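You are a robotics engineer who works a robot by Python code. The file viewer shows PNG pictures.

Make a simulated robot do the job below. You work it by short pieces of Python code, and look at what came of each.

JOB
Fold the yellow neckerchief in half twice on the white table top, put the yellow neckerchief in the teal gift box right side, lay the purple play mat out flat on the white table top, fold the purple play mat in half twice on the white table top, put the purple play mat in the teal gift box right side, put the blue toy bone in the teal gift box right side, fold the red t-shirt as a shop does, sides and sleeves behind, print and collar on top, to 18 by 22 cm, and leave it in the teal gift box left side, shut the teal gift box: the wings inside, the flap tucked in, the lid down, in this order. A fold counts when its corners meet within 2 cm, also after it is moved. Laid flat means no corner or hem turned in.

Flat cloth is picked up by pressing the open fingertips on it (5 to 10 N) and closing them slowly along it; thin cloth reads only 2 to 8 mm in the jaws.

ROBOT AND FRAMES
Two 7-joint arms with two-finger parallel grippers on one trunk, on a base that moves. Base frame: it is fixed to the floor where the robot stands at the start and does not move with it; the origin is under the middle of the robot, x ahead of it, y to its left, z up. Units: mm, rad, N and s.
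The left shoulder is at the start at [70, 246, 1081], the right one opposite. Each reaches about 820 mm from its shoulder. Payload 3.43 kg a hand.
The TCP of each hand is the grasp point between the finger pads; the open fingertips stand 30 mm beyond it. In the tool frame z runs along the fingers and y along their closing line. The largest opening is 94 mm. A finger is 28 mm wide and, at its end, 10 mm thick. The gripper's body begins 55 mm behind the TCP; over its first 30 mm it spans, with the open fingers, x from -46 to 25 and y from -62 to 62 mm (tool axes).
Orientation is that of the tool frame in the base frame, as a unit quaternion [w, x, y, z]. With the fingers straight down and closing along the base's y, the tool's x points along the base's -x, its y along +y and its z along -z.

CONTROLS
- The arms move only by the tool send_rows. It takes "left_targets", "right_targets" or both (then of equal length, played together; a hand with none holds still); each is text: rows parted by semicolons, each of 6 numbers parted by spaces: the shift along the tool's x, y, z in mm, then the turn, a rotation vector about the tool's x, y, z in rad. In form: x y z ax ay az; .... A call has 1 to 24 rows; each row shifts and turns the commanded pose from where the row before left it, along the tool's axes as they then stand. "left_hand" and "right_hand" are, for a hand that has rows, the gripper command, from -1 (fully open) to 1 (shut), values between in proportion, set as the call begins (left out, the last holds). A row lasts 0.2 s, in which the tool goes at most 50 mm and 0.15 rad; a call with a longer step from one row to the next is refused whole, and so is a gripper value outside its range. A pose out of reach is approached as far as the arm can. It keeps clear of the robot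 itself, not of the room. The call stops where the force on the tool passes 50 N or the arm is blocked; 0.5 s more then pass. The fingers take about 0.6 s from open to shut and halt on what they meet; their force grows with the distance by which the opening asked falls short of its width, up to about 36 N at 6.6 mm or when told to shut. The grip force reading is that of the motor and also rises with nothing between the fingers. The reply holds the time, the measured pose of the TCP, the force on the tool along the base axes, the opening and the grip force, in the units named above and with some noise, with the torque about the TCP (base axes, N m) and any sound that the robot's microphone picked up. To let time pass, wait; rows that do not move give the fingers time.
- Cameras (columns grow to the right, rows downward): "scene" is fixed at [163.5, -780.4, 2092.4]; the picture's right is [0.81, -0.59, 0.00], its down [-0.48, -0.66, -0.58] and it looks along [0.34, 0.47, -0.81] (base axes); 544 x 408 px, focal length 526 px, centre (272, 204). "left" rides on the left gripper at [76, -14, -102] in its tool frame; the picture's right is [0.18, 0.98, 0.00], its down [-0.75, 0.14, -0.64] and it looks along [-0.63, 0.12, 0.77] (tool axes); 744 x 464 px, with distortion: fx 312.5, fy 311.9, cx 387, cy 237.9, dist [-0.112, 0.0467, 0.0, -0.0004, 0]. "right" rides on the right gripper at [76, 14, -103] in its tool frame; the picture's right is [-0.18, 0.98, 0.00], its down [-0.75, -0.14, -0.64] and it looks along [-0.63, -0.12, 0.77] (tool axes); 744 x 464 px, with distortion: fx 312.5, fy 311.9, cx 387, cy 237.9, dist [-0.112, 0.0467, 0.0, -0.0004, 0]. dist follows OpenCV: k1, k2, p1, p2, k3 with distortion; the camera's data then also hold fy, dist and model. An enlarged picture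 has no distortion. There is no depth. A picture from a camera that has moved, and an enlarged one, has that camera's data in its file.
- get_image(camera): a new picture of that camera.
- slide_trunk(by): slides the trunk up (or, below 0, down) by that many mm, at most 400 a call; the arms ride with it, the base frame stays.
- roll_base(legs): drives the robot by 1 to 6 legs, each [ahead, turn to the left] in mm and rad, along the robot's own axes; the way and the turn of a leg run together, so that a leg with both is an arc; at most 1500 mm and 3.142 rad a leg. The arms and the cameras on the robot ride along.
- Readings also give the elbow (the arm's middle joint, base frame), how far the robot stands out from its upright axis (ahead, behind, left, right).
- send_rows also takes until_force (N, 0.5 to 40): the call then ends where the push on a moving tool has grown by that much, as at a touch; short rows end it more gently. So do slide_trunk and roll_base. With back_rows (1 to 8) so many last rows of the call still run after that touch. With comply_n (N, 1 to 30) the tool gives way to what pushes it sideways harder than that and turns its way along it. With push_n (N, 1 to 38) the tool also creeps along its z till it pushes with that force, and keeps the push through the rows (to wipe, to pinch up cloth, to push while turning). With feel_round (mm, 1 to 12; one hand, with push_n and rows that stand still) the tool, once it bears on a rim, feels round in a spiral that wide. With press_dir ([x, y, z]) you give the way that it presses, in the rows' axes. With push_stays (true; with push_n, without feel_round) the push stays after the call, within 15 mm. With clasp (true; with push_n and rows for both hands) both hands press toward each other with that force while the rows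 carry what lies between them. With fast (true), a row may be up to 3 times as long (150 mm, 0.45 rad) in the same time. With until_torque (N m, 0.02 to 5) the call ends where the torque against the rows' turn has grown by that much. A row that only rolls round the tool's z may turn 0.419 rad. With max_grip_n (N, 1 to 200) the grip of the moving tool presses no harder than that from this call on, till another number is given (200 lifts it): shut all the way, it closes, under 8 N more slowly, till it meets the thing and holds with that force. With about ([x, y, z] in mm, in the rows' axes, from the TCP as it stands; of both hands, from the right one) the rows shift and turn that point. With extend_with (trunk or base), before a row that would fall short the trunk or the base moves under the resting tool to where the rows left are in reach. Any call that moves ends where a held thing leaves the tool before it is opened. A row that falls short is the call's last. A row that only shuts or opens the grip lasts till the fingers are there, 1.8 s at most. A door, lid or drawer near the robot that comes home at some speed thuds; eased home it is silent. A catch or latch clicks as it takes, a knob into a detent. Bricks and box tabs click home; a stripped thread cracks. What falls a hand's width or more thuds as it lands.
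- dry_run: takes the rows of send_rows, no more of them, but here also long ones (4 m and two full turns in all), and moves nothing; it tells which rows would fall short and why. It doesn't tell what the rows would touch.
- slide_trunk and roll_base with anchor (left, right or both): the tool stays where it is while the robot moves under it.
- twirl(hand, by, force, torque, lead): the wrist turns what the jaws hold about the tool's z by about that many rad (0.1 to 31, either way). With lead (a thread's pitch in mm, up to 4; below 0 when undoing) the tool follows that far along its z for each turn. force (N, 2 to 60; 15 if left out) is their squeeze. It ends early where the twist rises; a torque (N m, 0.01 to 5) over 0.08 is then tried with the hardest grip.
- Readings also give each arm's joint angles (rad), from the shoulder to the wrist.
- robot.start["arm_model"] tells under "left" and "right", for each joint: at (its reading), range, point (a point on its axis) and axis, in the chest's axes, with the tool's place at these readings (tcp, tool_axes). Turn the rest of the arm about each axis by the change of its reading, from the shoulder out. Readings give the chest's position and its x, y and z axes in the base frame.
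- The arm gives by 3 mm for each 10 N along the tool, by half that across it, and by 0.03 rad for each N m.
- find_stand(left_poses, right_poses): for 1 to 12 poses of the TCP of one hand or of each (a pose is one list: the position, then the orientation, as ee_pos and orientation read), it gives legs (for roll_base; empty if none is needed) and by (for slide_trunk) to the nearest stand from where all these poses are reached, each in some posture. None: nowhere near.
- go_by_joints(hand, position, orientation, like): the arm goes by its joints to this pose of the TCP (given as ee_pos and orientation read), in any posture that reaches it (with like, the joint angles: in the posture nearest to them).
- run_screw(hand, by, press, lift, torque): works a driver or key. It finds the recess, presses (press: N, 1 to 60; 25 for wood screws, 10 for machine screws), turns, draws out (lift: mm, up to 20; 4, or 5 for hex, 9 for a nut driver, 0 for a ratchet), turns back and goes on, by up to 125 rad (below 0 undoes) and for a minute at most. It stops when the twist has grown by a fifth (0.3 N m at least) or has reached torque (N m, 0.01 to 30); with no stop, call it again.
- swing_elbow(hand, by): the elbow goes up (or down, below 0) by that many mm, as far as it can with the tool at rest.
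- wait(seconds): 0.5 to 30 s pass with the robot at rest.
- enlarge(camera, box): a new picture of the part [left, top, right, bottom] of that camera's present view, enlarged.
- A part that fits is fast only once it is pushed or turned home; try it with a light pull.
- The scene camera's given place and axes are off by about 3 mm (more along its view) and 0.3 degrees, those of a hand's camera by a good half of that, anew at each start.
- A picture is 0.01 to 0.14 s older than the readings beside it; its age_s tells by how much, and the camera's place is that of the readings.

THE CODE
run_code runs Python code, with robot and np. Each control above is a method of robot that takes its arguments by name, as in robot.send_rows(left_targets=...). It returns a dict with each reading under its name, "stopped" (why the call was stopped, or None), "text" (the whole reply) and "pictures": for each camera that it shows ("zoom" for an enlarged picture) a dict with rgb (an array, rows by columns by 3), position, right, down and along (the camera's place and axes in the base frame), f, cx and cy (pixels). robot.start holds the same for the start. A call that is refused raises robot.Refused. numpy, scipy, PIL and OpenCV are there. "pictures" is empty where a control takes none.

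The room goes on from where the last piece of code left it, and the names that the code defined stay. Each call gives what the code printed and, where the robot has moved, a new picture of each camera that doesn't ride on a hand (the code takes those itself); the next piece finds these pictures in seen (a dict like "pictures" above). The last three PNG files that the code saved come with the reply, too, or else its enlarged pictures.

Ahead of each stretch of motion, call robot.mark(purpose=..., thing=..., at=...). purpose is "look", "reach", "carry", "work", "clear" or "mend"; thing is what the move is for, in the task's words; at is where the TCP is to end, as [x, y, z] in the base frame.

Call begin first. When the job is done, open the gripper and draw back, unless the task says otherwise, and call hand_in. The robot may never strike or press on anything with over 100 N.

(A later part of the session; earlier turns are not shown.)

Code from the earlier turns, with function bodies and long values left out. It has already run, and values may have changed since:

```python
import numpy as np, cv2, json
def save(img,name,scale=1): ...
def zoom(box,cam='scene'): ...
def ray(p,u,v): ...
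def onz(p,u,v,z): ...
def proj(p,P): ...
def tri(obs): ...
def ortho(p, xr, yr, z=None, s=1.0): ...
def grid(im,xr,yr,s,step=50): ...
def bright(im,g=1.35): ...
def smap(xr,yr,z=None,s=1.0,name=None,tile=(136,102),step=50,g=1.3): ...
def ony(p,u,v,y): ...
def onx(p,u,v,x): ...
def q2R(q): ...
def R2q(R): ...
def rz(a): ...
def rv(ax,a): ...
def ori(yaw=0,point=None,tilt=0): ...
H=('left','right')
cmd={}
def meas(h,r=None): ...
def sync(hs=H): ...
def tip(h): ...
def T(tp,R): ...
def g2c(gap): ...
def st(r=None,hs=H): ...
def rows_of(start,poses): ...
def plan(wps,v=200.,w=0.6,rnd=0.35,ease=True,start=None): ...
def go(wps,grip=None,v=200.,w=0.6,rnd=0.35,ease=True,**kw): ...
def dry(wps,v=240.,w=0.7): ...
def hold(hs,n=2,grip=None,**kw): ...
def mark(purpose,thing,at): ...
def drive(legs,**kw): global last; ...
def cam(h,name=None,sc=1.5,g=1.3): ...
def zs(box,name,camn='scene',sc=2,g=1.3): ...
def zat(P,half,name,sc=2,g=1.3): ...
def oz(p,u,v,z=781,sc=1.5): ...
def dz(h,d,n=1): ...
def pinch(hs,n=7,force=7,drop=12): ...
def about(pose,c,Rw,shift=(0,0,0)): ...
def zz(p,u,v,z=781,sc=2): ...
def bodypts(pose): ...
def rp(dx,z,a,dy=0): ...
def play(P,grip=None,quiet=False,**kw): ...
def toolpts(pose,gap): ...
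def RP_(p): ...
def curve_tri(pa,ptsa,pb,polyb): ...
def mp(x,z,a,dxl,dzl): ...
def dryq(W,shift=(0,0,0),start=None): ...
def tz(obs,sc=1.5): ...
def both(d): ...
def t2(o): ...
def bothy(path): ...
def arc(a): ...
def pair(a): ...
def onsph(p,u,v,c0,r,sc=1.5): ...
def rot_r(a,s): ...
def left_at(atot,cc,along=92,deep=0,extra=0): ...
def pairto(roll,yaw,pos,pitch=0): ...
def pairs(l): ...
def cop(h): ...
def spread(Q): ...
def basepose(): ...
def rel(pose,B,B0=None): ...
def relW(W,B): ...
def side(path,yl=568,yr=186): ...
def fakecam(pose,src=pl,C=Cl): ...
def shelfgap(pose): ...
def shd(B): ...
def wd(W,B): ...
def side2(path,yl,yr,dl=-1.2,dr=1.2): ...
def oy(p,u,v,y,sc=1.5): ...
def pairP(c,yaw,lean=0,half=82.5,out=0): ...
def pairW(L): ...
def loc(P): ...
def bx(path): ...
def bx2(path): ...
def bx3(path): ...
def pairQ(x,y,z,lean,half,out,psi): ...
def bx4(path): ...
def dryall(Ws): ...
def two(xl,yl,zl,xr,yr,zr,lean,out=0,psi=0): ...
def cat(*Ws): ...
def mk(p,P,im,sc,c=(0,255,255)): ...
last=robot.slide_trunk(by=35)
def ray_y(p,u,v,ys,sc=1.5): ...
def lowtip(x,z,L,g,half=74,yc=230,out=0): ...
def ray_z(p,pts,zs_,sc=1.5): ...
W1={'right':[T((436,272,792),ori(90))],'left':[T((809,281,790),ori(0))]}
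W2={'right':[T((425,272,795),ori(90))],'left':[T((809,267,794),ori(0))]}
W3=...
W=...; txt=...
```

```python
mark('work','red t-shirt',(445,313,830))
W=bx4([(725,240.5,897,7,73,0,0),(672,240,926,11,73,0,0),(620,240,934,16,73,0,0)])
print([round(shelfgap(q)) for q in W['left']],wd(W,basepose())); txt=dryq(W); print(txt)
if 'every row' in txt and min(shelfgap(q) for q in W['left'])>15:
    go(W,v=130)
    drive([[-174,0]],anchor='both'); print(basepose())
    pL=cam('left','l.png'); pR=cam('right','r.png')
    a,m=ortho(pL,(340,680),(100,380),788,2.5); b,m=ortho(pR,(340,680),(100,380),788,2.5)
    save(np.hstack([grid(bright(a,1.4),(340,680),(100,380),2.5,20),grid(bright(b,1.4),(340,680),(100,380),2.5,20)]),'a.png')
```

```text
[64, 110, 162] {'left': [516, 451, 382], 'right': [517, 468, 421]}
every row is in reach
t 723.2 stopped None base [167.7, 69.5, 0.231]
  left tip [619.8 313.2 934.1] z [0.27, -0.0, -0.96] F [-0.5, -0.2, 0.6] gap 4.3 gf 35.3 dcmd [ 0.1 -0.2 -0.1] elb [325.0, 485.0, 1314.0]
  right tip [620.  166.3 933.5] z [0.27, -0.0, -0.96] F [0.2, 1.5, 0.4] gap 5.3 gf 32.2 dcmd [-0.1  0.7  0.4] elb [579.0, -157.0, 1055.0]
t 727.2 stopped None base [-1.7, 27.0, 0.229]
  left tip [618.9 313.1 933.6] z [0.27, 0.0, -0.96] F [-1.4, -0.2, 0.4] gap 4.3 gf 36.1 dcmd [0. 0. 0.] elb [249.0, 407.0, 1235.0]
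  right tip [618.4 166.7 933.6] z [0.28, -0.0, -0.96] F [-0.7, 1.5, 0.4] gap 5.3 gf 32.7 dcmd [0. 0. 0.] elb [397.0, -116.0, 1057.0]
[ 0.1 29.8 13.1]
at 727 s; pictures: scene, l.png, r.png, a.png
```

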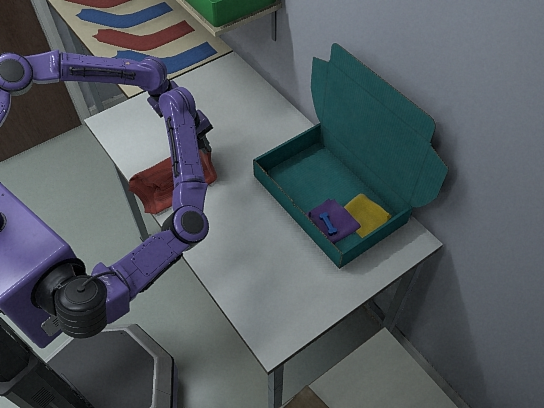

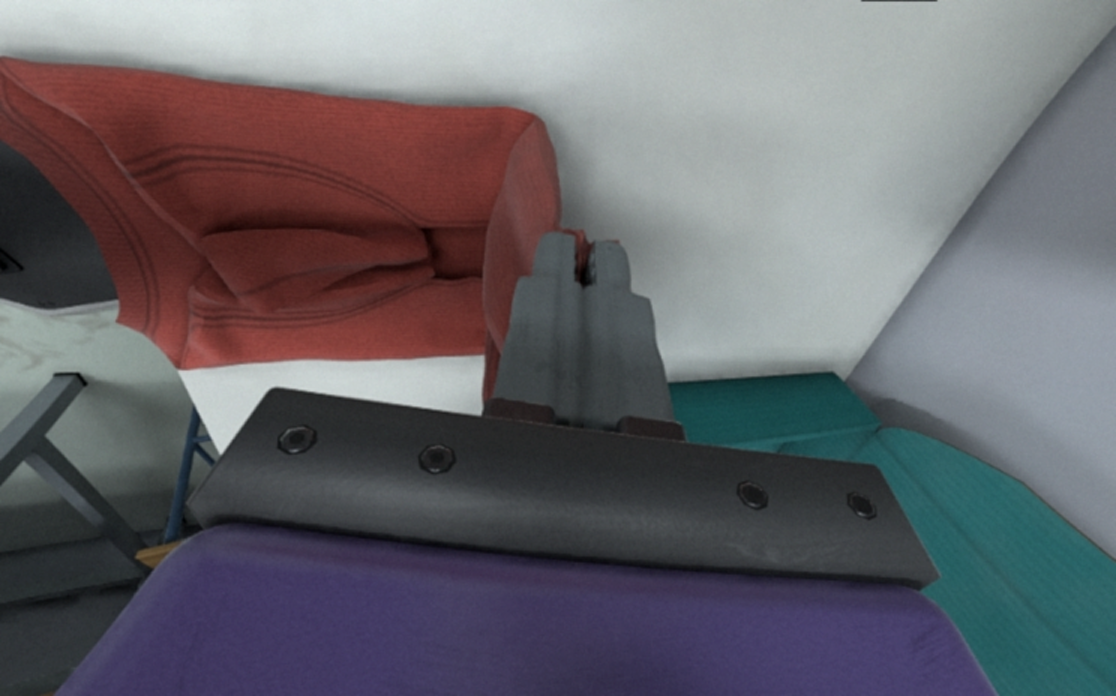

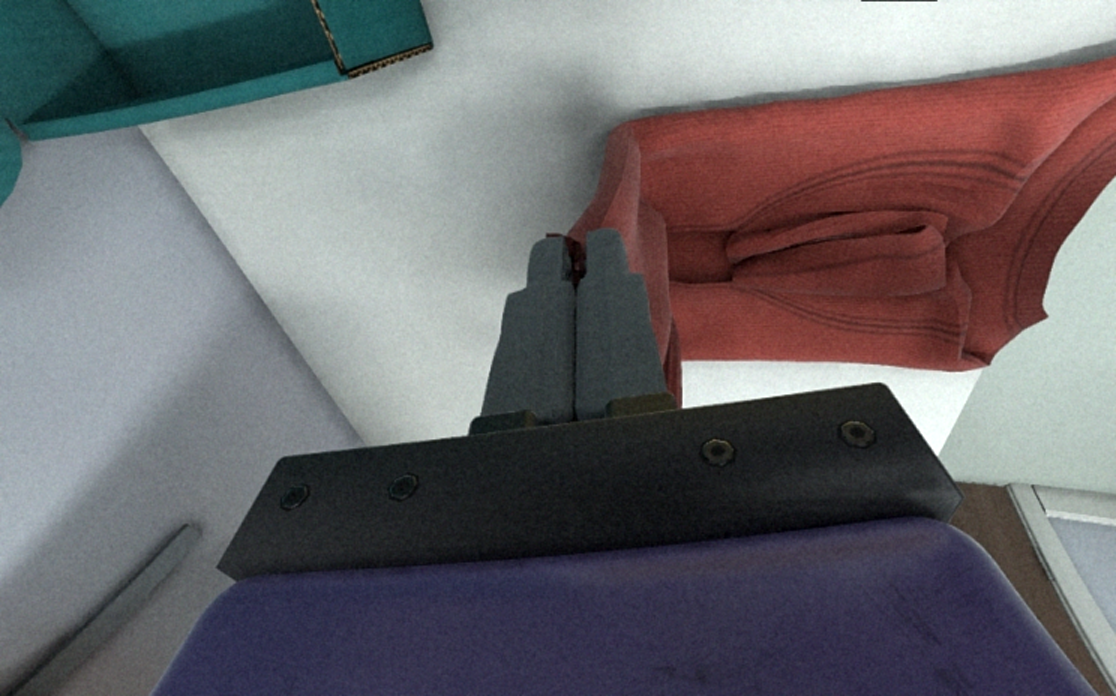

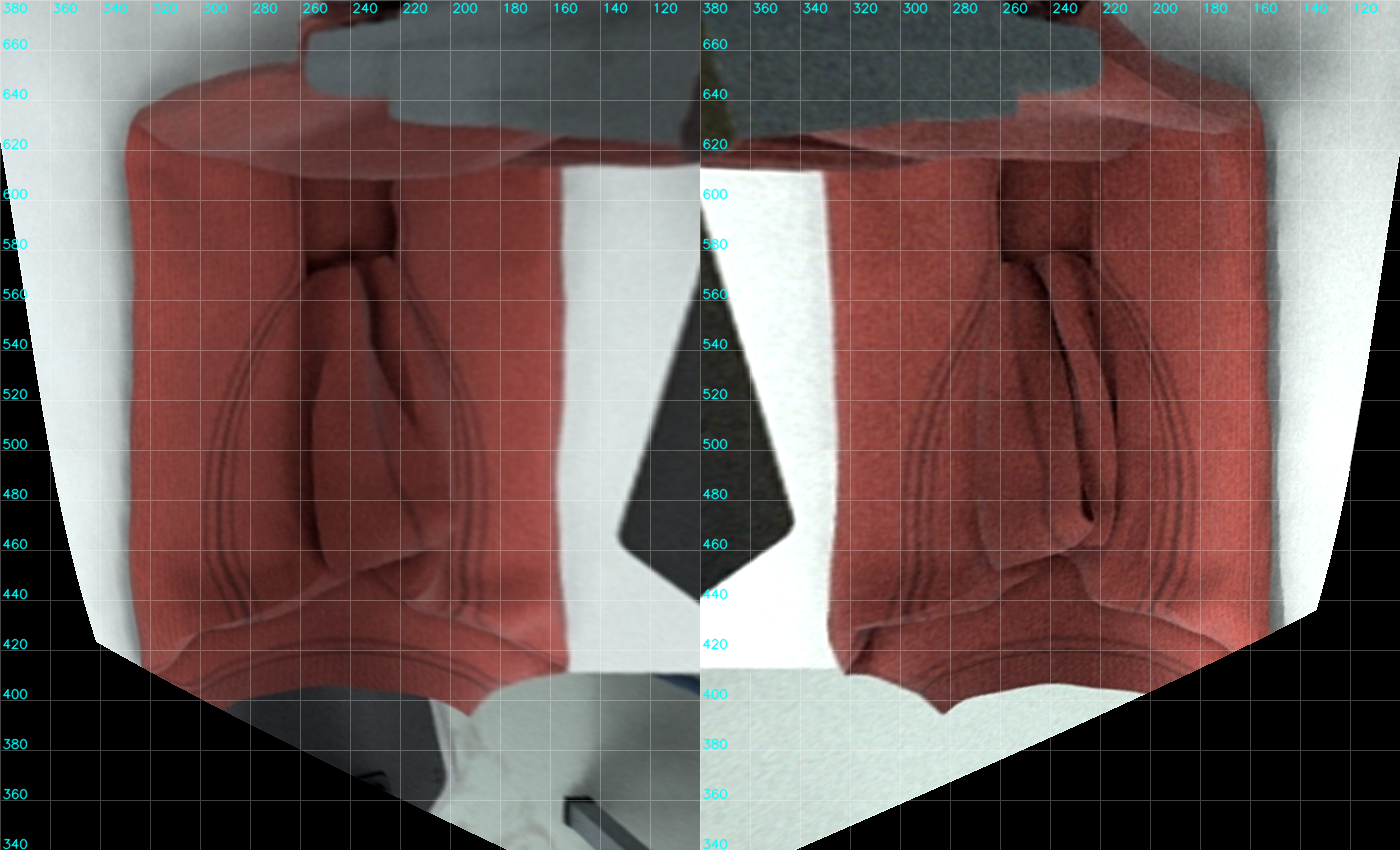

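```python
W=bx4([(572,240,925,28,73,0,0),(525,240,894,42,73,0,0),(489,240,852,54,73,0,0),(470,240,816,60,73,0,0)])
W2=bx4([(470,240,796,60,73,0,0),(445,240,796,60,73,0,0)])
txt=dryall([W,W2]); print(txt[:300])
if 'every row' in txt:
    go(W,v=120)
    smap((320,640),(80,380),z=795,s=3.0,name='m.png',tile=(91,68),step=20,g=1.5)
    pL=cam('left','l.png'); pR=cam('right','r.png')
```

```text
every row is in reach
t 731.0 stopped None base [-1.5, 27.0, 0.229]
  left tip [469.9 312.6 815.3] z [0.86, 0.0, -0.5] F [-0.9, -1.7, 3.1] gap 4.1 gf 36.3 dcmd [0.  0.5 0.6] elb [264.0, 305.0, 1261.0]
  right tip [470.2 167.7 816. ] z [0.87, 0.0, -0.5] F [-1.8, 2.8, 1.2] gap 5.3 gf 32.3 dcmd [-0.2 -0.7  0. ] elb [366.0, -155.0, 960.0]
at 731 s; pictures: scene, m.png, l.png, r.png
```

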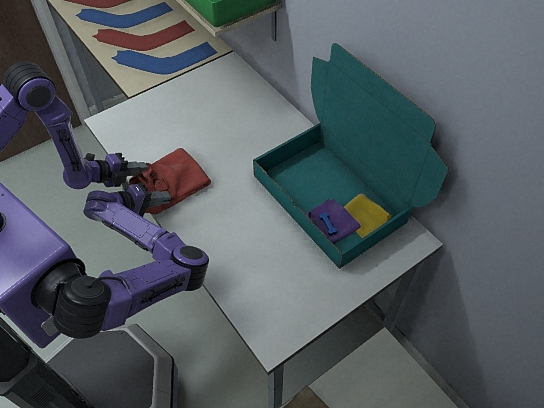

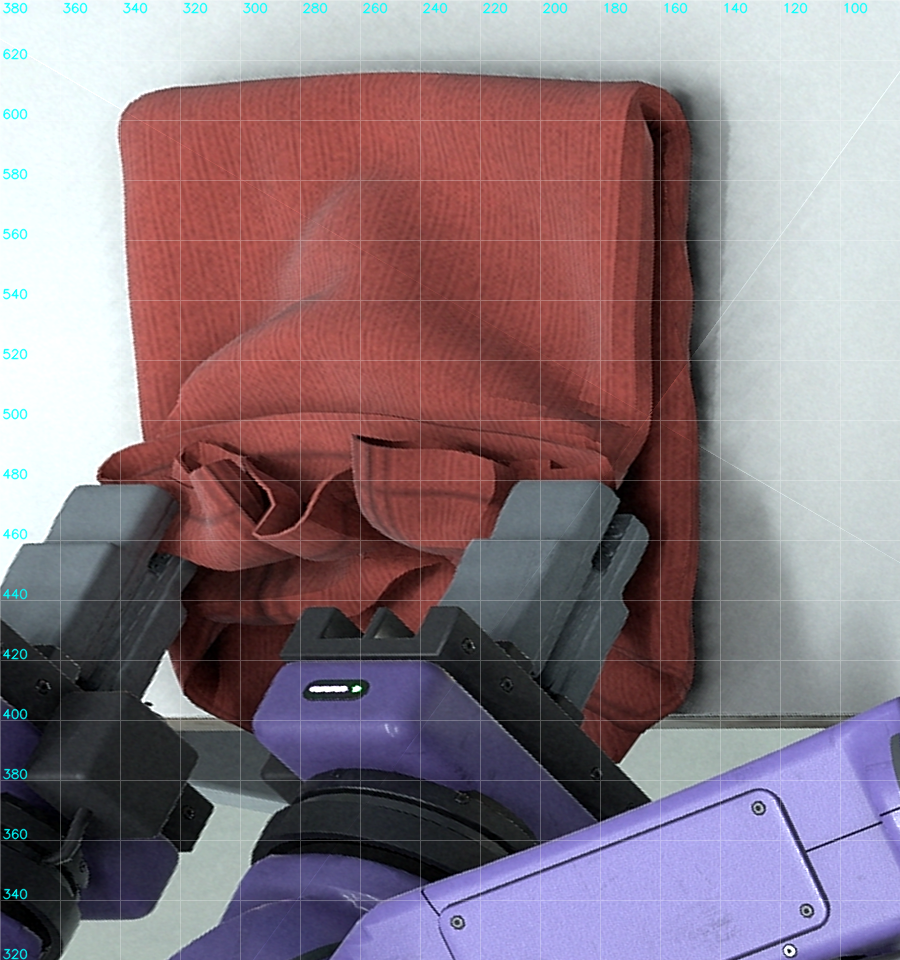

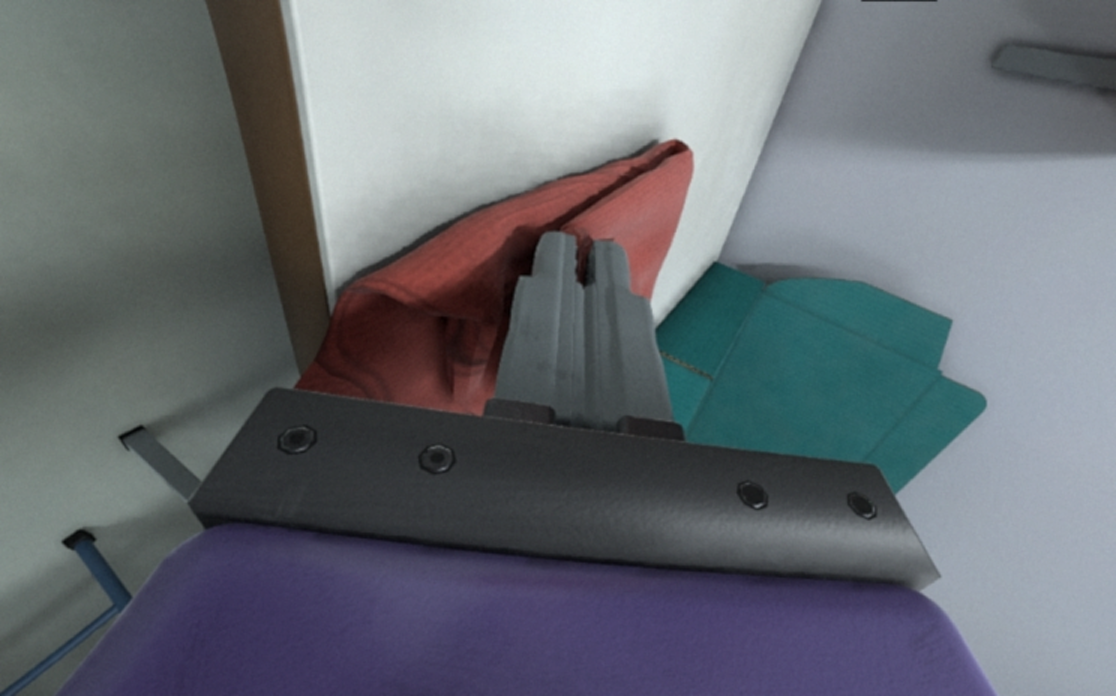

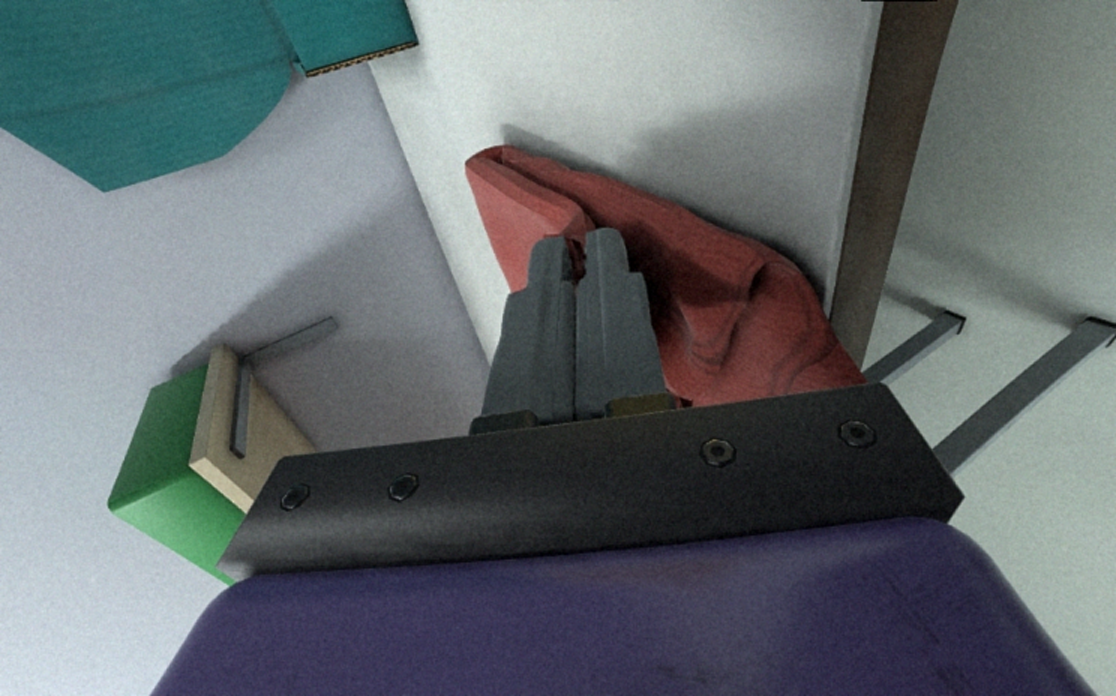

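```python
mark('work','red t-shirt',(420,313,812))
play({h:dz(h,[0,0,-24],8) for h in H},until_force=5)
W={h:[(cmd[h][0]+np.array([0,0,-0.5]),cmd[h][1]),(cmd[h][0]+np.array([-24,0,-0.5]),cmd[h][1])] for h in H}
go(W,v=[5,35],rnd=0.1)
mark('clear','red t-shirt',(375,313,840))
W1=bx4([(443,240,807,61,73,0,0)])
W2=bx4([(418,240,817,63,73,0,0),(398,240,830,64,72,0,0)])
txt=dryall([W1,W2]); print(txt[:300])
if 'every row' in txt:
    go(W1,v=50)
    hold(H,2,grip={'left':22,'right':22},quiet=True)
    go(W2,v=70)
    pL=cam('left','l.png'); pR=cam('right','r.png')
    smap((320,640),(80,380),z=795,s=3.0,name='m.png',tile=(91,68),step=20,g=1.5)
```

```text
t 733.5 stopped stopped in row 8 (right hand): the force on the tool changed by as much as was asked; the commanded pose now lies on the row's line, as far along as the tool got base [-1.5, 27.0, 0.229]
  left tip [470.3 312.1 795.5] z [0.87, 0.0, -0.5] F [-1.0, -1.3, 5.0] gap 4.1 gf 36.0 dcmd [0. 0. 0.] elb [275.0, 306.0, 1240.0]
  right tip [469.7 167.6 795.7] z [0.87, 0.0, -0.5] F [-1.9, 2.8, 4.2] gap 5.3 gf 32.4 dcmd [0. 0. 0.] elb [365.0, -153.0, 959.0]
t 735.0 stopped None base [-1.5, 27.0, 0.229]
  left tip [446.6 312.6 795.2] z [0.87, 0.0, -0.5] F [0.2, -1.8, 6.0] gap 4.1 gf 35.9 dcmd [-0.2 -0.4 -0.2] elb [276.0, 302.0, 1239.0]
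  right tip [446.4 166.9 795.4] z [0.87, 0.0, -0.5] F [-1.0, 3.7, 5.0] gap 5.0 gf 32.4 dcmd [-0.6  0.7 -0.1] elb [356.0, -151.0, 947.0]
every row is in reach
t 736.2 stopped None base [-1.6, 27.0, 0.231]
  left tip [442.6 313.9 805.6] z [0.87, -0.0, -0.49] F [-0.6, -2.1, 2.5] gap 4.1 gf 36.2 dcmd [ 0.3 -0.9  1.2] elb [271.0, 301.0, 1249.0]
  right tip [443.3 166.9 805.6] z [0.87, 0.0, -0.49] F [-2.0, 3.1, 1.6] gap 5.3 gf 32.2 dcmd [-0.3  0.2  1.3] elb [355.0, -151.0, 946.0]
t 738.7 stopped None base [-1.5, 27.0, 0.229]
  left tip [397.7 312.7 829. ] z [0.9, -0.0, -0.44] F [-1.0, -1.4, 2.2] gap 22.1 gf 0.0 dcmd [ 0.2 -0.8  0.9] elb [267.0, 311.0, 1256.0]
  right tip [398.1 167.7 829.3] z [0.9, -0.0, -0.44] F [-2.2, 3.5, 1.3] gap 22.1 gf 0.0 dcmd [-0.1  0.2  0.8] elb [323.0, -144.0, 911.0]
at 739 s; pictures: scene, l.png, r.png, m.png
```

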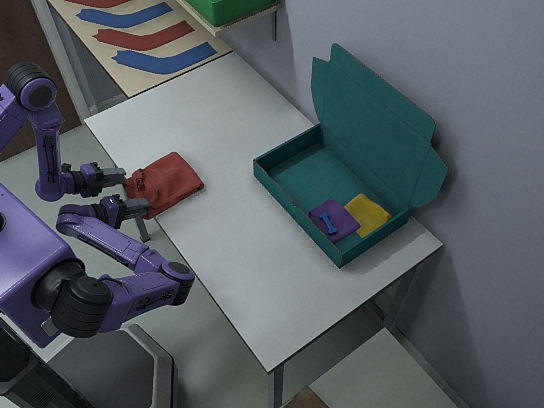

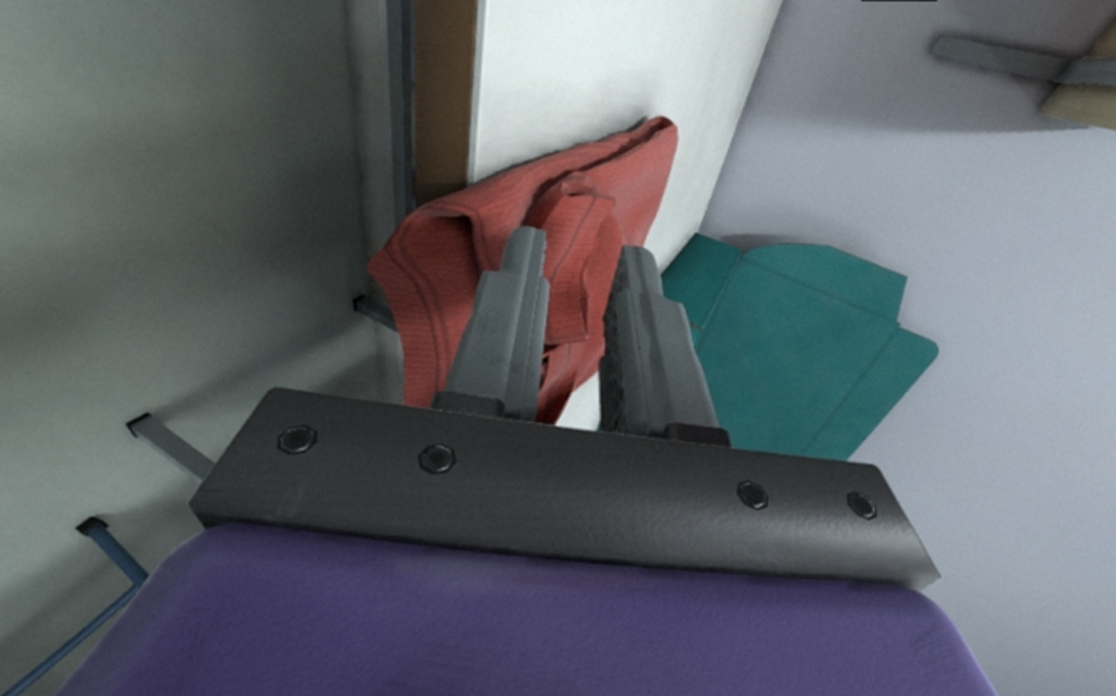

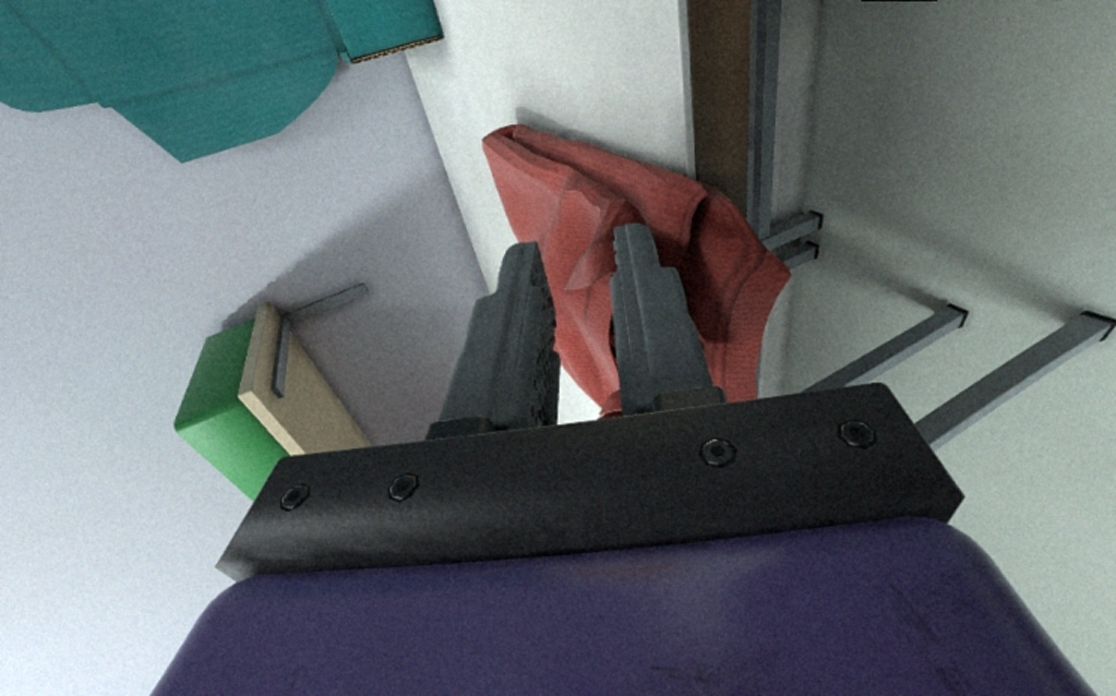

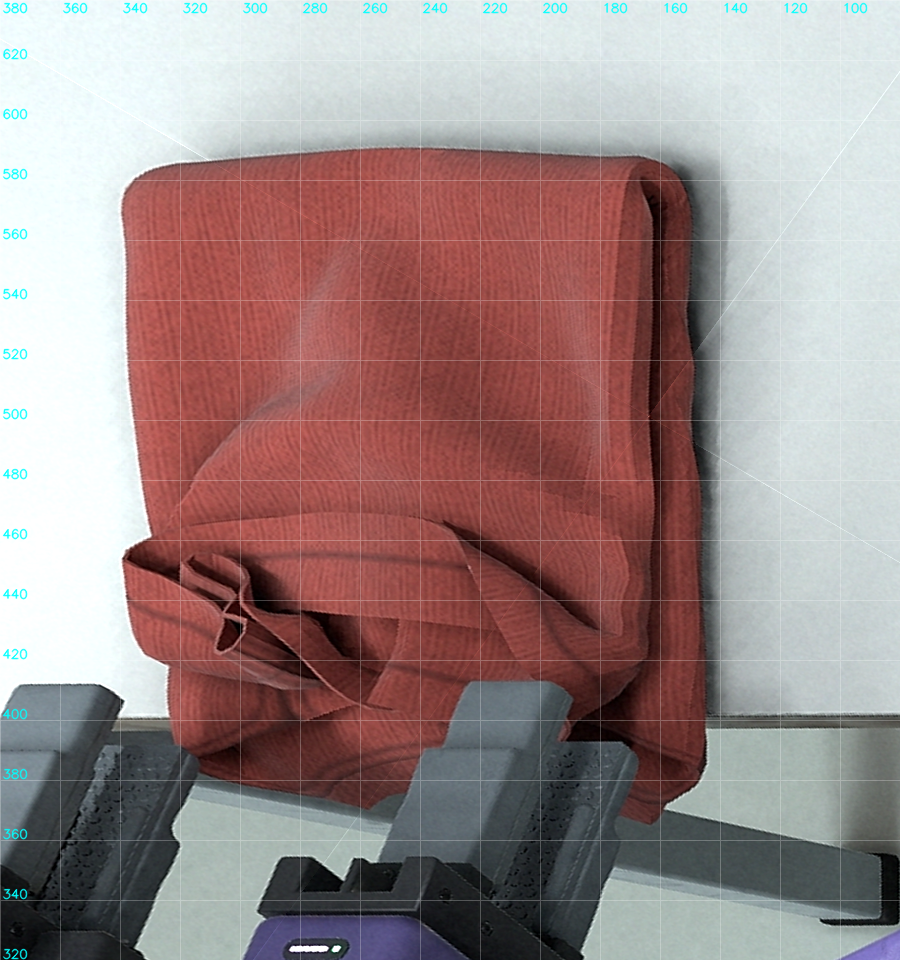

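```python
mark('work','red t-shirt',(330,305,800))
W1=cat(two(435,305,862,435,185,864,53),two(488,298,858,488,202,862,40),two(501,296,816,501,204,824,35))
W2=cat(two(452,296,812,452,204,818,36),two(418,297,807,418,202,810,40),two(384,299,799,384,196,800,50),two(355,305,793,355,182,793,66),two(332,312,790,332,168,790,80,2))
txt=dryall([W1,W2]); print(txt[:300])
if 'every row' in txt:
    go(W1,v=[140,140,80])
    go(W2,v=[55,55,60,80,90])
    pL=cam('left','l.png'); pR=cam('right','r.png')
    smap((320,640),(80,380),z=795,s=3.0,name='m.png',tile=(91,68),step=20,g=1.5)
```

```text
every row is in reach
t 740.9 stopped None base [-1.5, 27.0, 0.229]
  left tip [500.6 296.2 814.8] z [0.57, -0.0, -0.82] F [-1.3, -0.4, 1.8] gap 22.1 gf 0.1 dcmd [ 0.4 -0.3  1.2] elb [237.0, 306.0, 1301.0]
  right tip [500.9 203.7 822.9] z [0.57, -0.0, -0.82] F [-0.9, 1.8, 1.6] gap 22.1 gf 0.2 dcmd [0.1 0.2 1.1] elb [364.0, -129.0, 966.0]
t 745.0 stopped None base [-1.5, 27.0, 0.229]
  left tip [331.8 312.  789.1] z [0.98, -0.03, -0.18] F [-0.8, -2.6, 3.4] gap 22.1 gf 0.1 dcmd [0.2 0.1 0.8] elb [297.0, 346.0, 1109.0]
  right tip [332.5 167.2 789.5] z [0.98, 0.03, -0.18] F [-2.5, 4.1, 2.2] gap 22.1 gf 0.0 dcmd [-0.5  0.8  0.4] elb [275.0, -131.0, 878.0]
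at 745 s; pictures: scene, l.png, r.png, m.png
```

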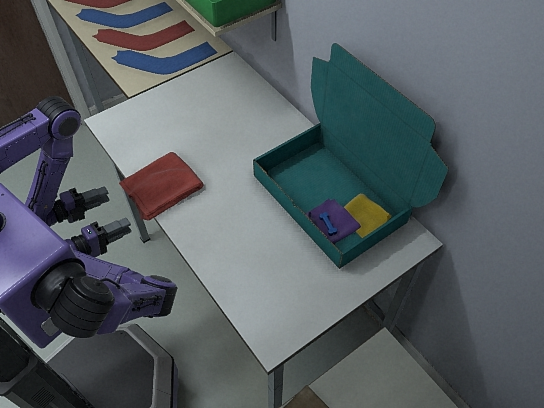

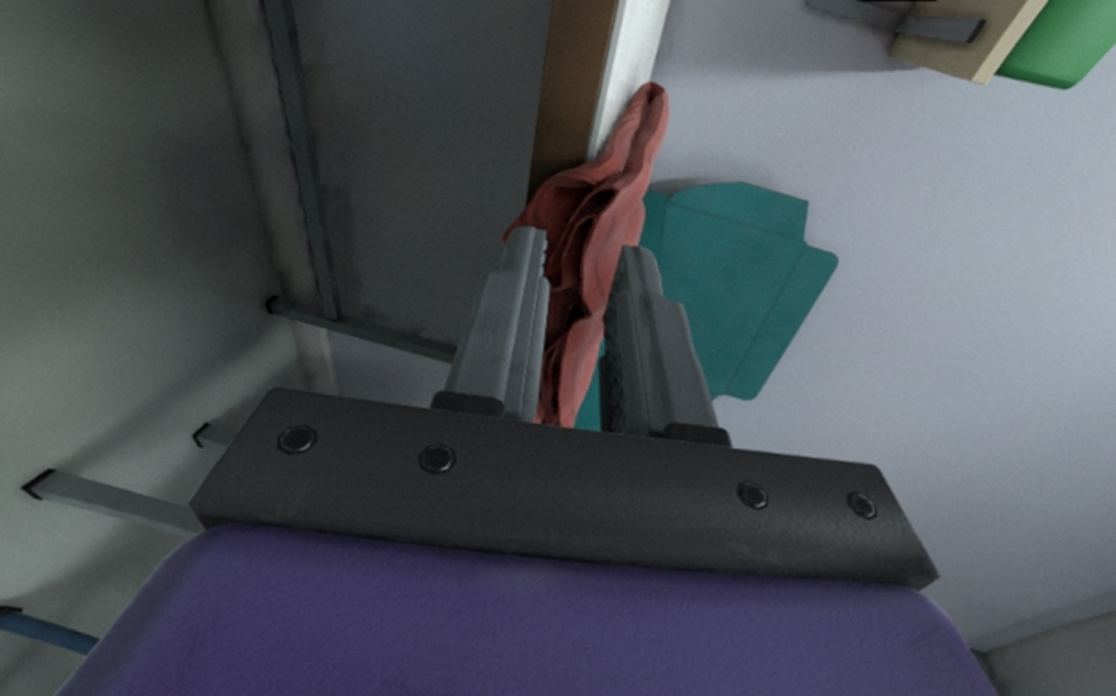

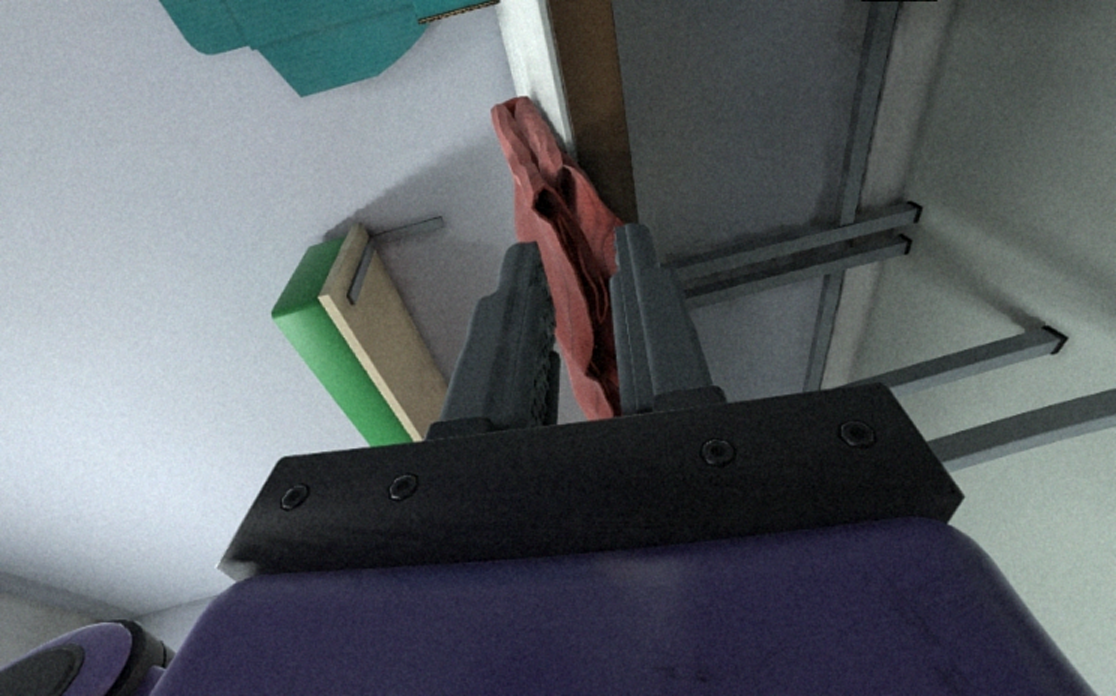

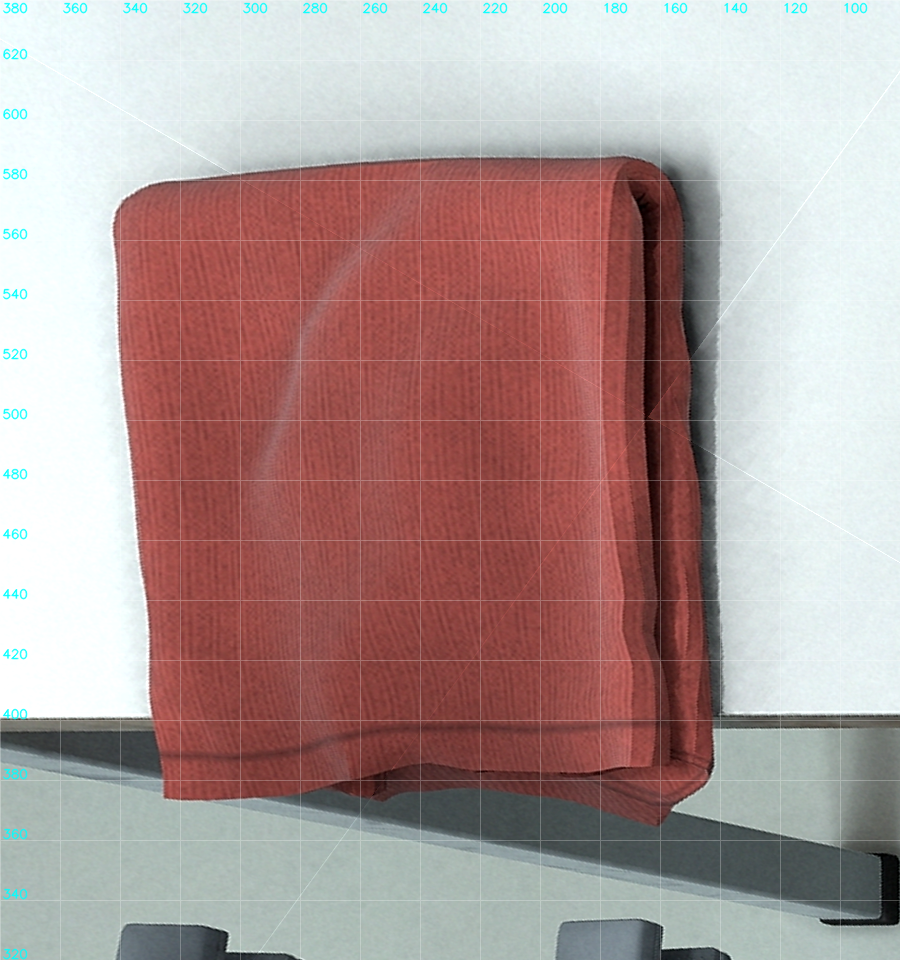

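```python
zl=zs([310,80,470,240],'zl.png',camn='left',sc=1.5,g=1.5)
zr=zs([300,80,460,240],'zr.png',camn='right',sc=1.5,g=2.0)
pz=zat((392,235,785),30,'z.png',g=1.6)
```

```text
at 745 s; pictures: zl.png, zr.png, z.png
```

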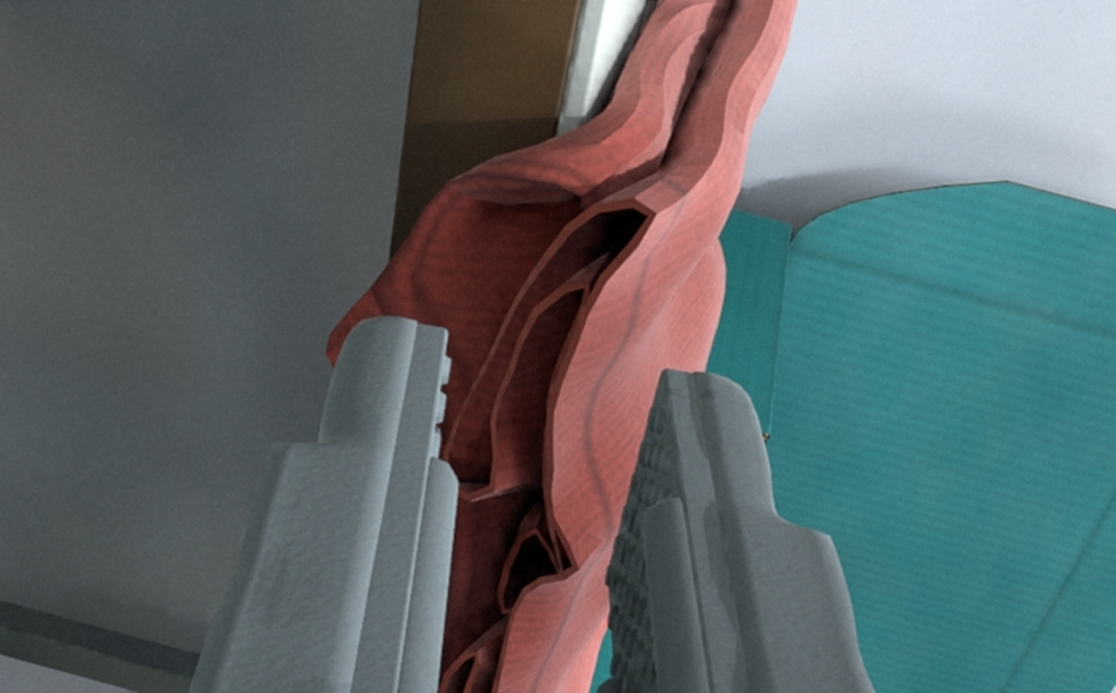

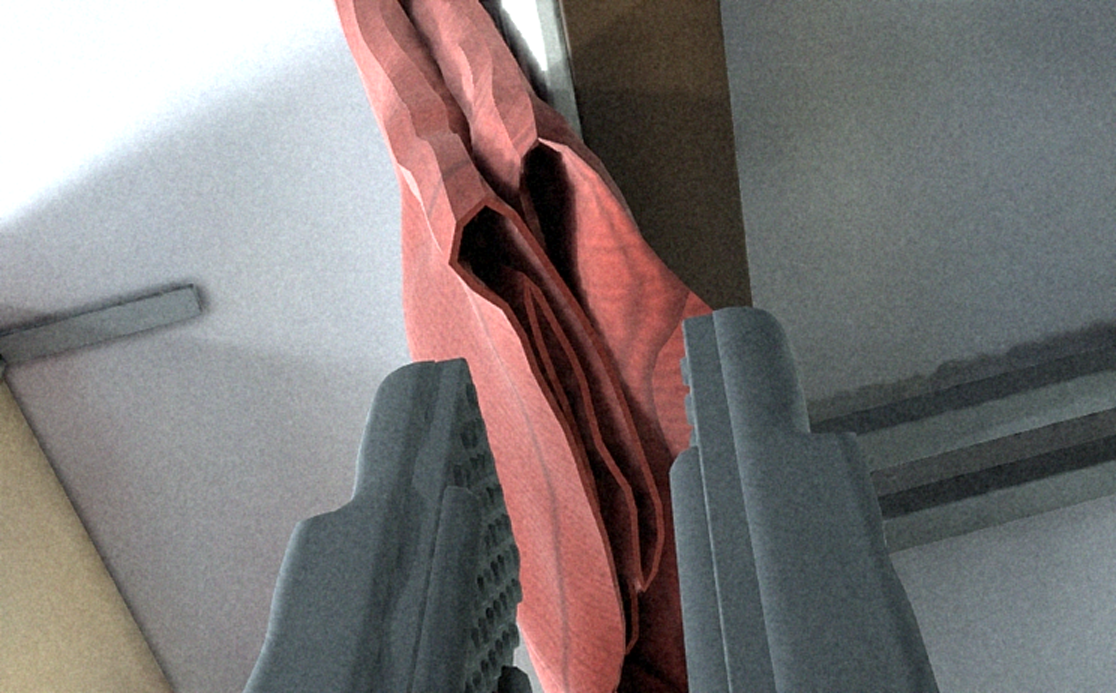

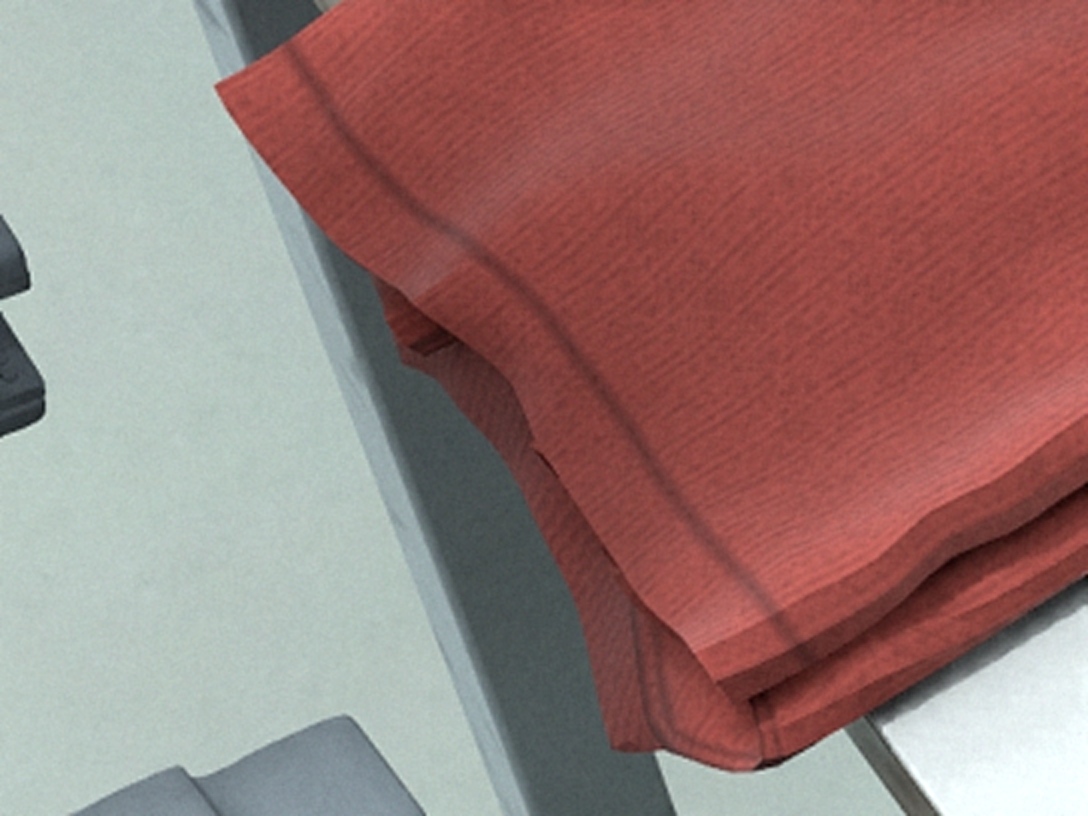

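```python
print('L hem',t2([(zl,655,211,1.5),(pz,216,88,2)]))
print('R hem',t2([(zr,487,197,1.5),(pz,725,683,2)]),t2([(zr,457,222,1.5),(pz,696,652,2)]))
print('R sh',t2([(zr,540,141,1.5),(pz,762,766,2)]))
print('L neck',t2([(zl,328,358,1.5),(pz,400,360,2)]))
print('L sh',ray_y(zl,452,183,(332,328,324,320)))
print('L hem panel low',ray_y(zl,445,455,(290,280,270)))
print('R neck (scene)',[oz(pz,613,749,z,2) for z in (745,750,755)])
```

```text
L hem (array([374.6, 327.1, 792.6]), [0.3, 0.3])
R hem (array([386.6, 157.5, 794.6]), [3.8, 3.8]) (array([385.1, 160.4, 800.3]), [5.0, 5.0])
R sh (array([384.8, 149.2, 784.6]), [1.4, 1.4])
L neck (array([380.4, 290.1, 748.8]), [0.1, 0.1])
L sh [[354.3, 332.0, 769.1], [364.5, 328.0, 767.2], [374.8, 324.0, 765.3], [385.0, 320.0, 763.4]]
L hem panel low [[362.4, 290.0, 772.2], [378.2, 280.0, 769.7], [394.0, 270.0, 767.2]]
R neck (scene) [array([372.5, 197.1, 745. ]), array([371.7, 193.5, 750. ]), array([370.9, 189.9, 755. ])]
at 745 s; pictures: none, as the robot has not moved
```

```python
mark('reach','red t-shirt',(375,314,785))
W1=two(350,314,783,350,164,783,85,2)
W2=two(405.5,314,783,405.5,164,783,85,2)
txt=dryall([W1,W2]); print(txt[:200])
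if 'every row' in txt:
    go(W1,grip={'left':72,'right':72},v=40,w=0.25,quiet=True)
    go(W2,v=60)
    zl=zs([250,60,530,280],'zl.png',camn='left',sc=1.5,g=1.5)
    zr=zs([250,60,530,280],'zr.png',camn='right',sc=1.5,g=2.0)
```

```text
every row is in reach
t 748.3 stopped None base [-1.5, 27.0, 0.229]
  left tip [405.6 314.7 782.5] z [1.0, -0.04, -0.09] F [-1.3, -2.8, 3.8] gap 71.8 gf 0.2 dcmd [-0.1 -0.8  0.4] elb [279.0, 401.0, 1115.0]
  right tip [405.9 163.3 782.8] z [1.0, 0.03, -0.09] F [-3.0, 3.9, 2.0] gap 72.2 gf 0.0 dcmd [-0.4  0.7  0.1] elb [324.0, -129.0, 916.0]
at 748 s; pictures: scene, zl.png, zr.png
```

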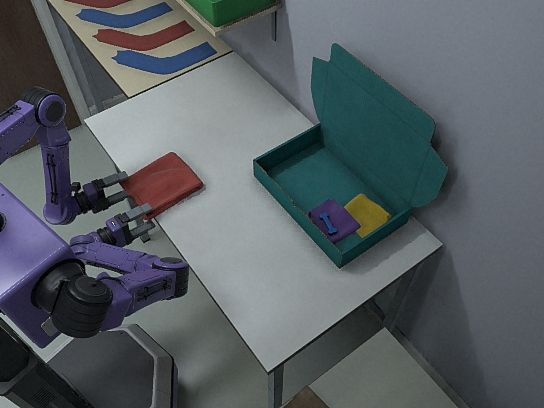

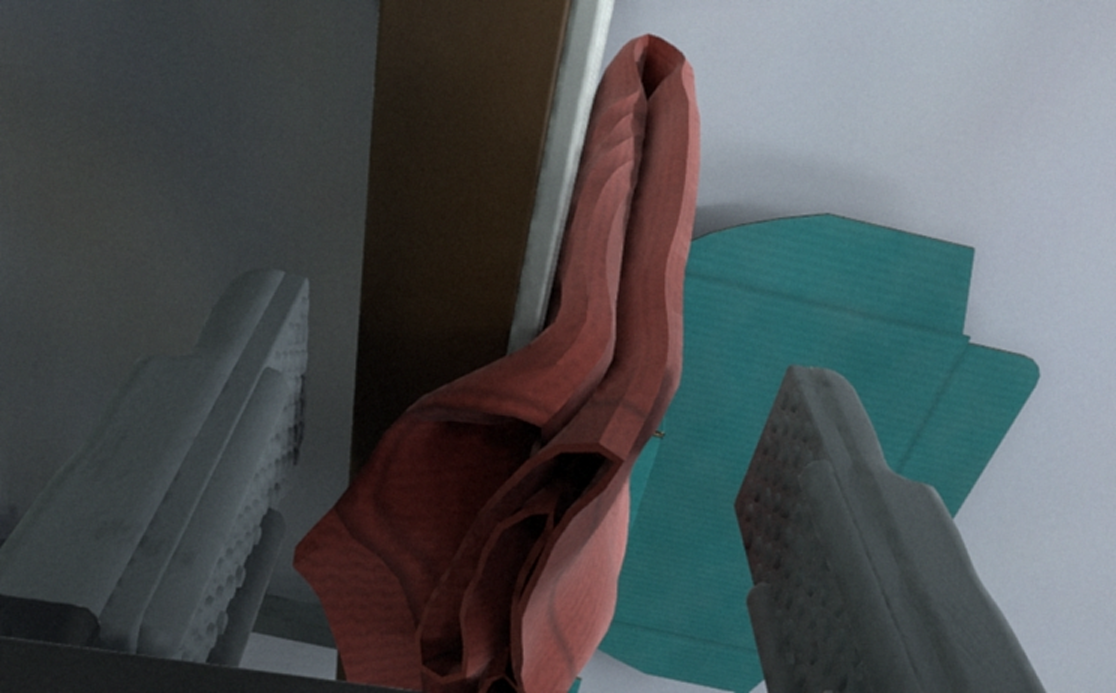

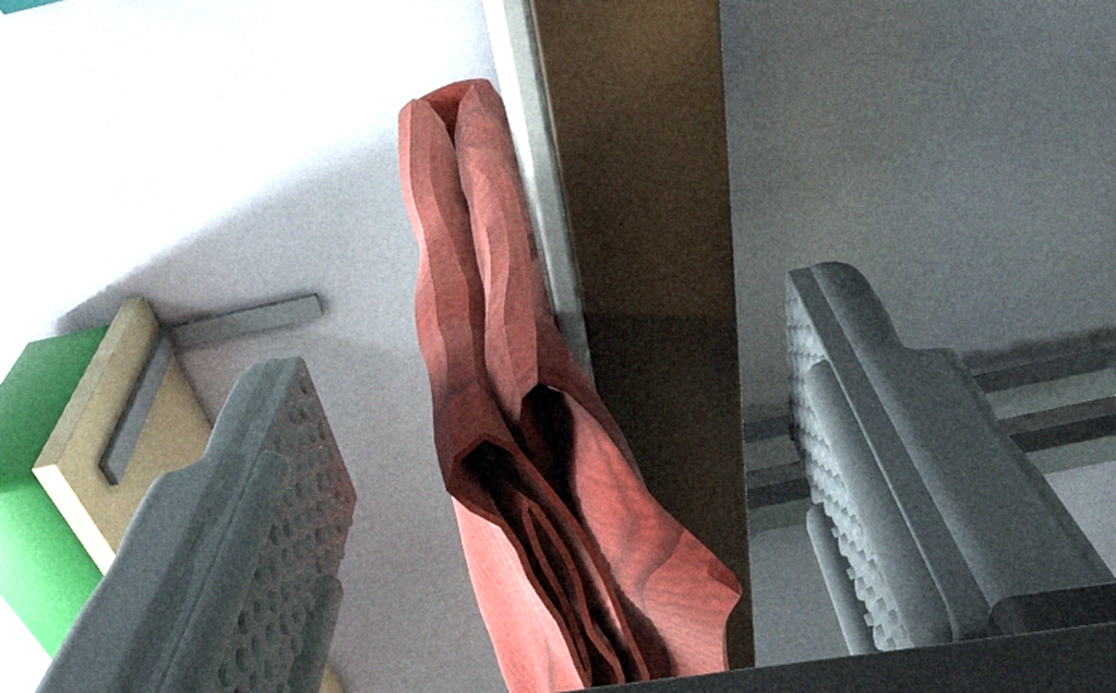

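```python
play(cat(two(402,314,784,402.3,164,784,85,2),two(402,314,784,402.3,164,784,85,2)),quiet=True)
A=cat(two(400,314,785,402.3,164,785,85,2),*[two(398.5,314,785.5,402.3,164,785.5,85,2)]*7)
play(A,grip={'left':0,'right':0},max_grip_n=30)
zl=zs([250,60,530,280],'zl.png',camn='left',sc=1.5,g=1.5)
zr=zs([250,60,530,280],'zr.png',camn='right',sc=1.5,g=2.0)
pz=zat((420,235,785),44,'z.png',g=1.6)
```

```text
t 751.2 stopped None base [-1.5, 27.0, 0.229]
  left tip [398.7 314.7 784.5] z [1.0, -0.04, -0.09] F [-0.4, -2.3, 5.2] gap 5.8 gf 19.9 dcmd [-0.2 -0.8  0.9] elb [279.0, 401.0, 1115.0]
  right tip [402.8 163.9 785.2] z [1.0, 0.03, -0.09] F [-2.6, 3.2, 3.2] gap 5.5 gf 33.6 dcmd [-0.5  0.1  0.2] elb [323.0, -129.0, 915.0]
at 753 s; pictures: scene, zl.png, zr.png, z.png
```

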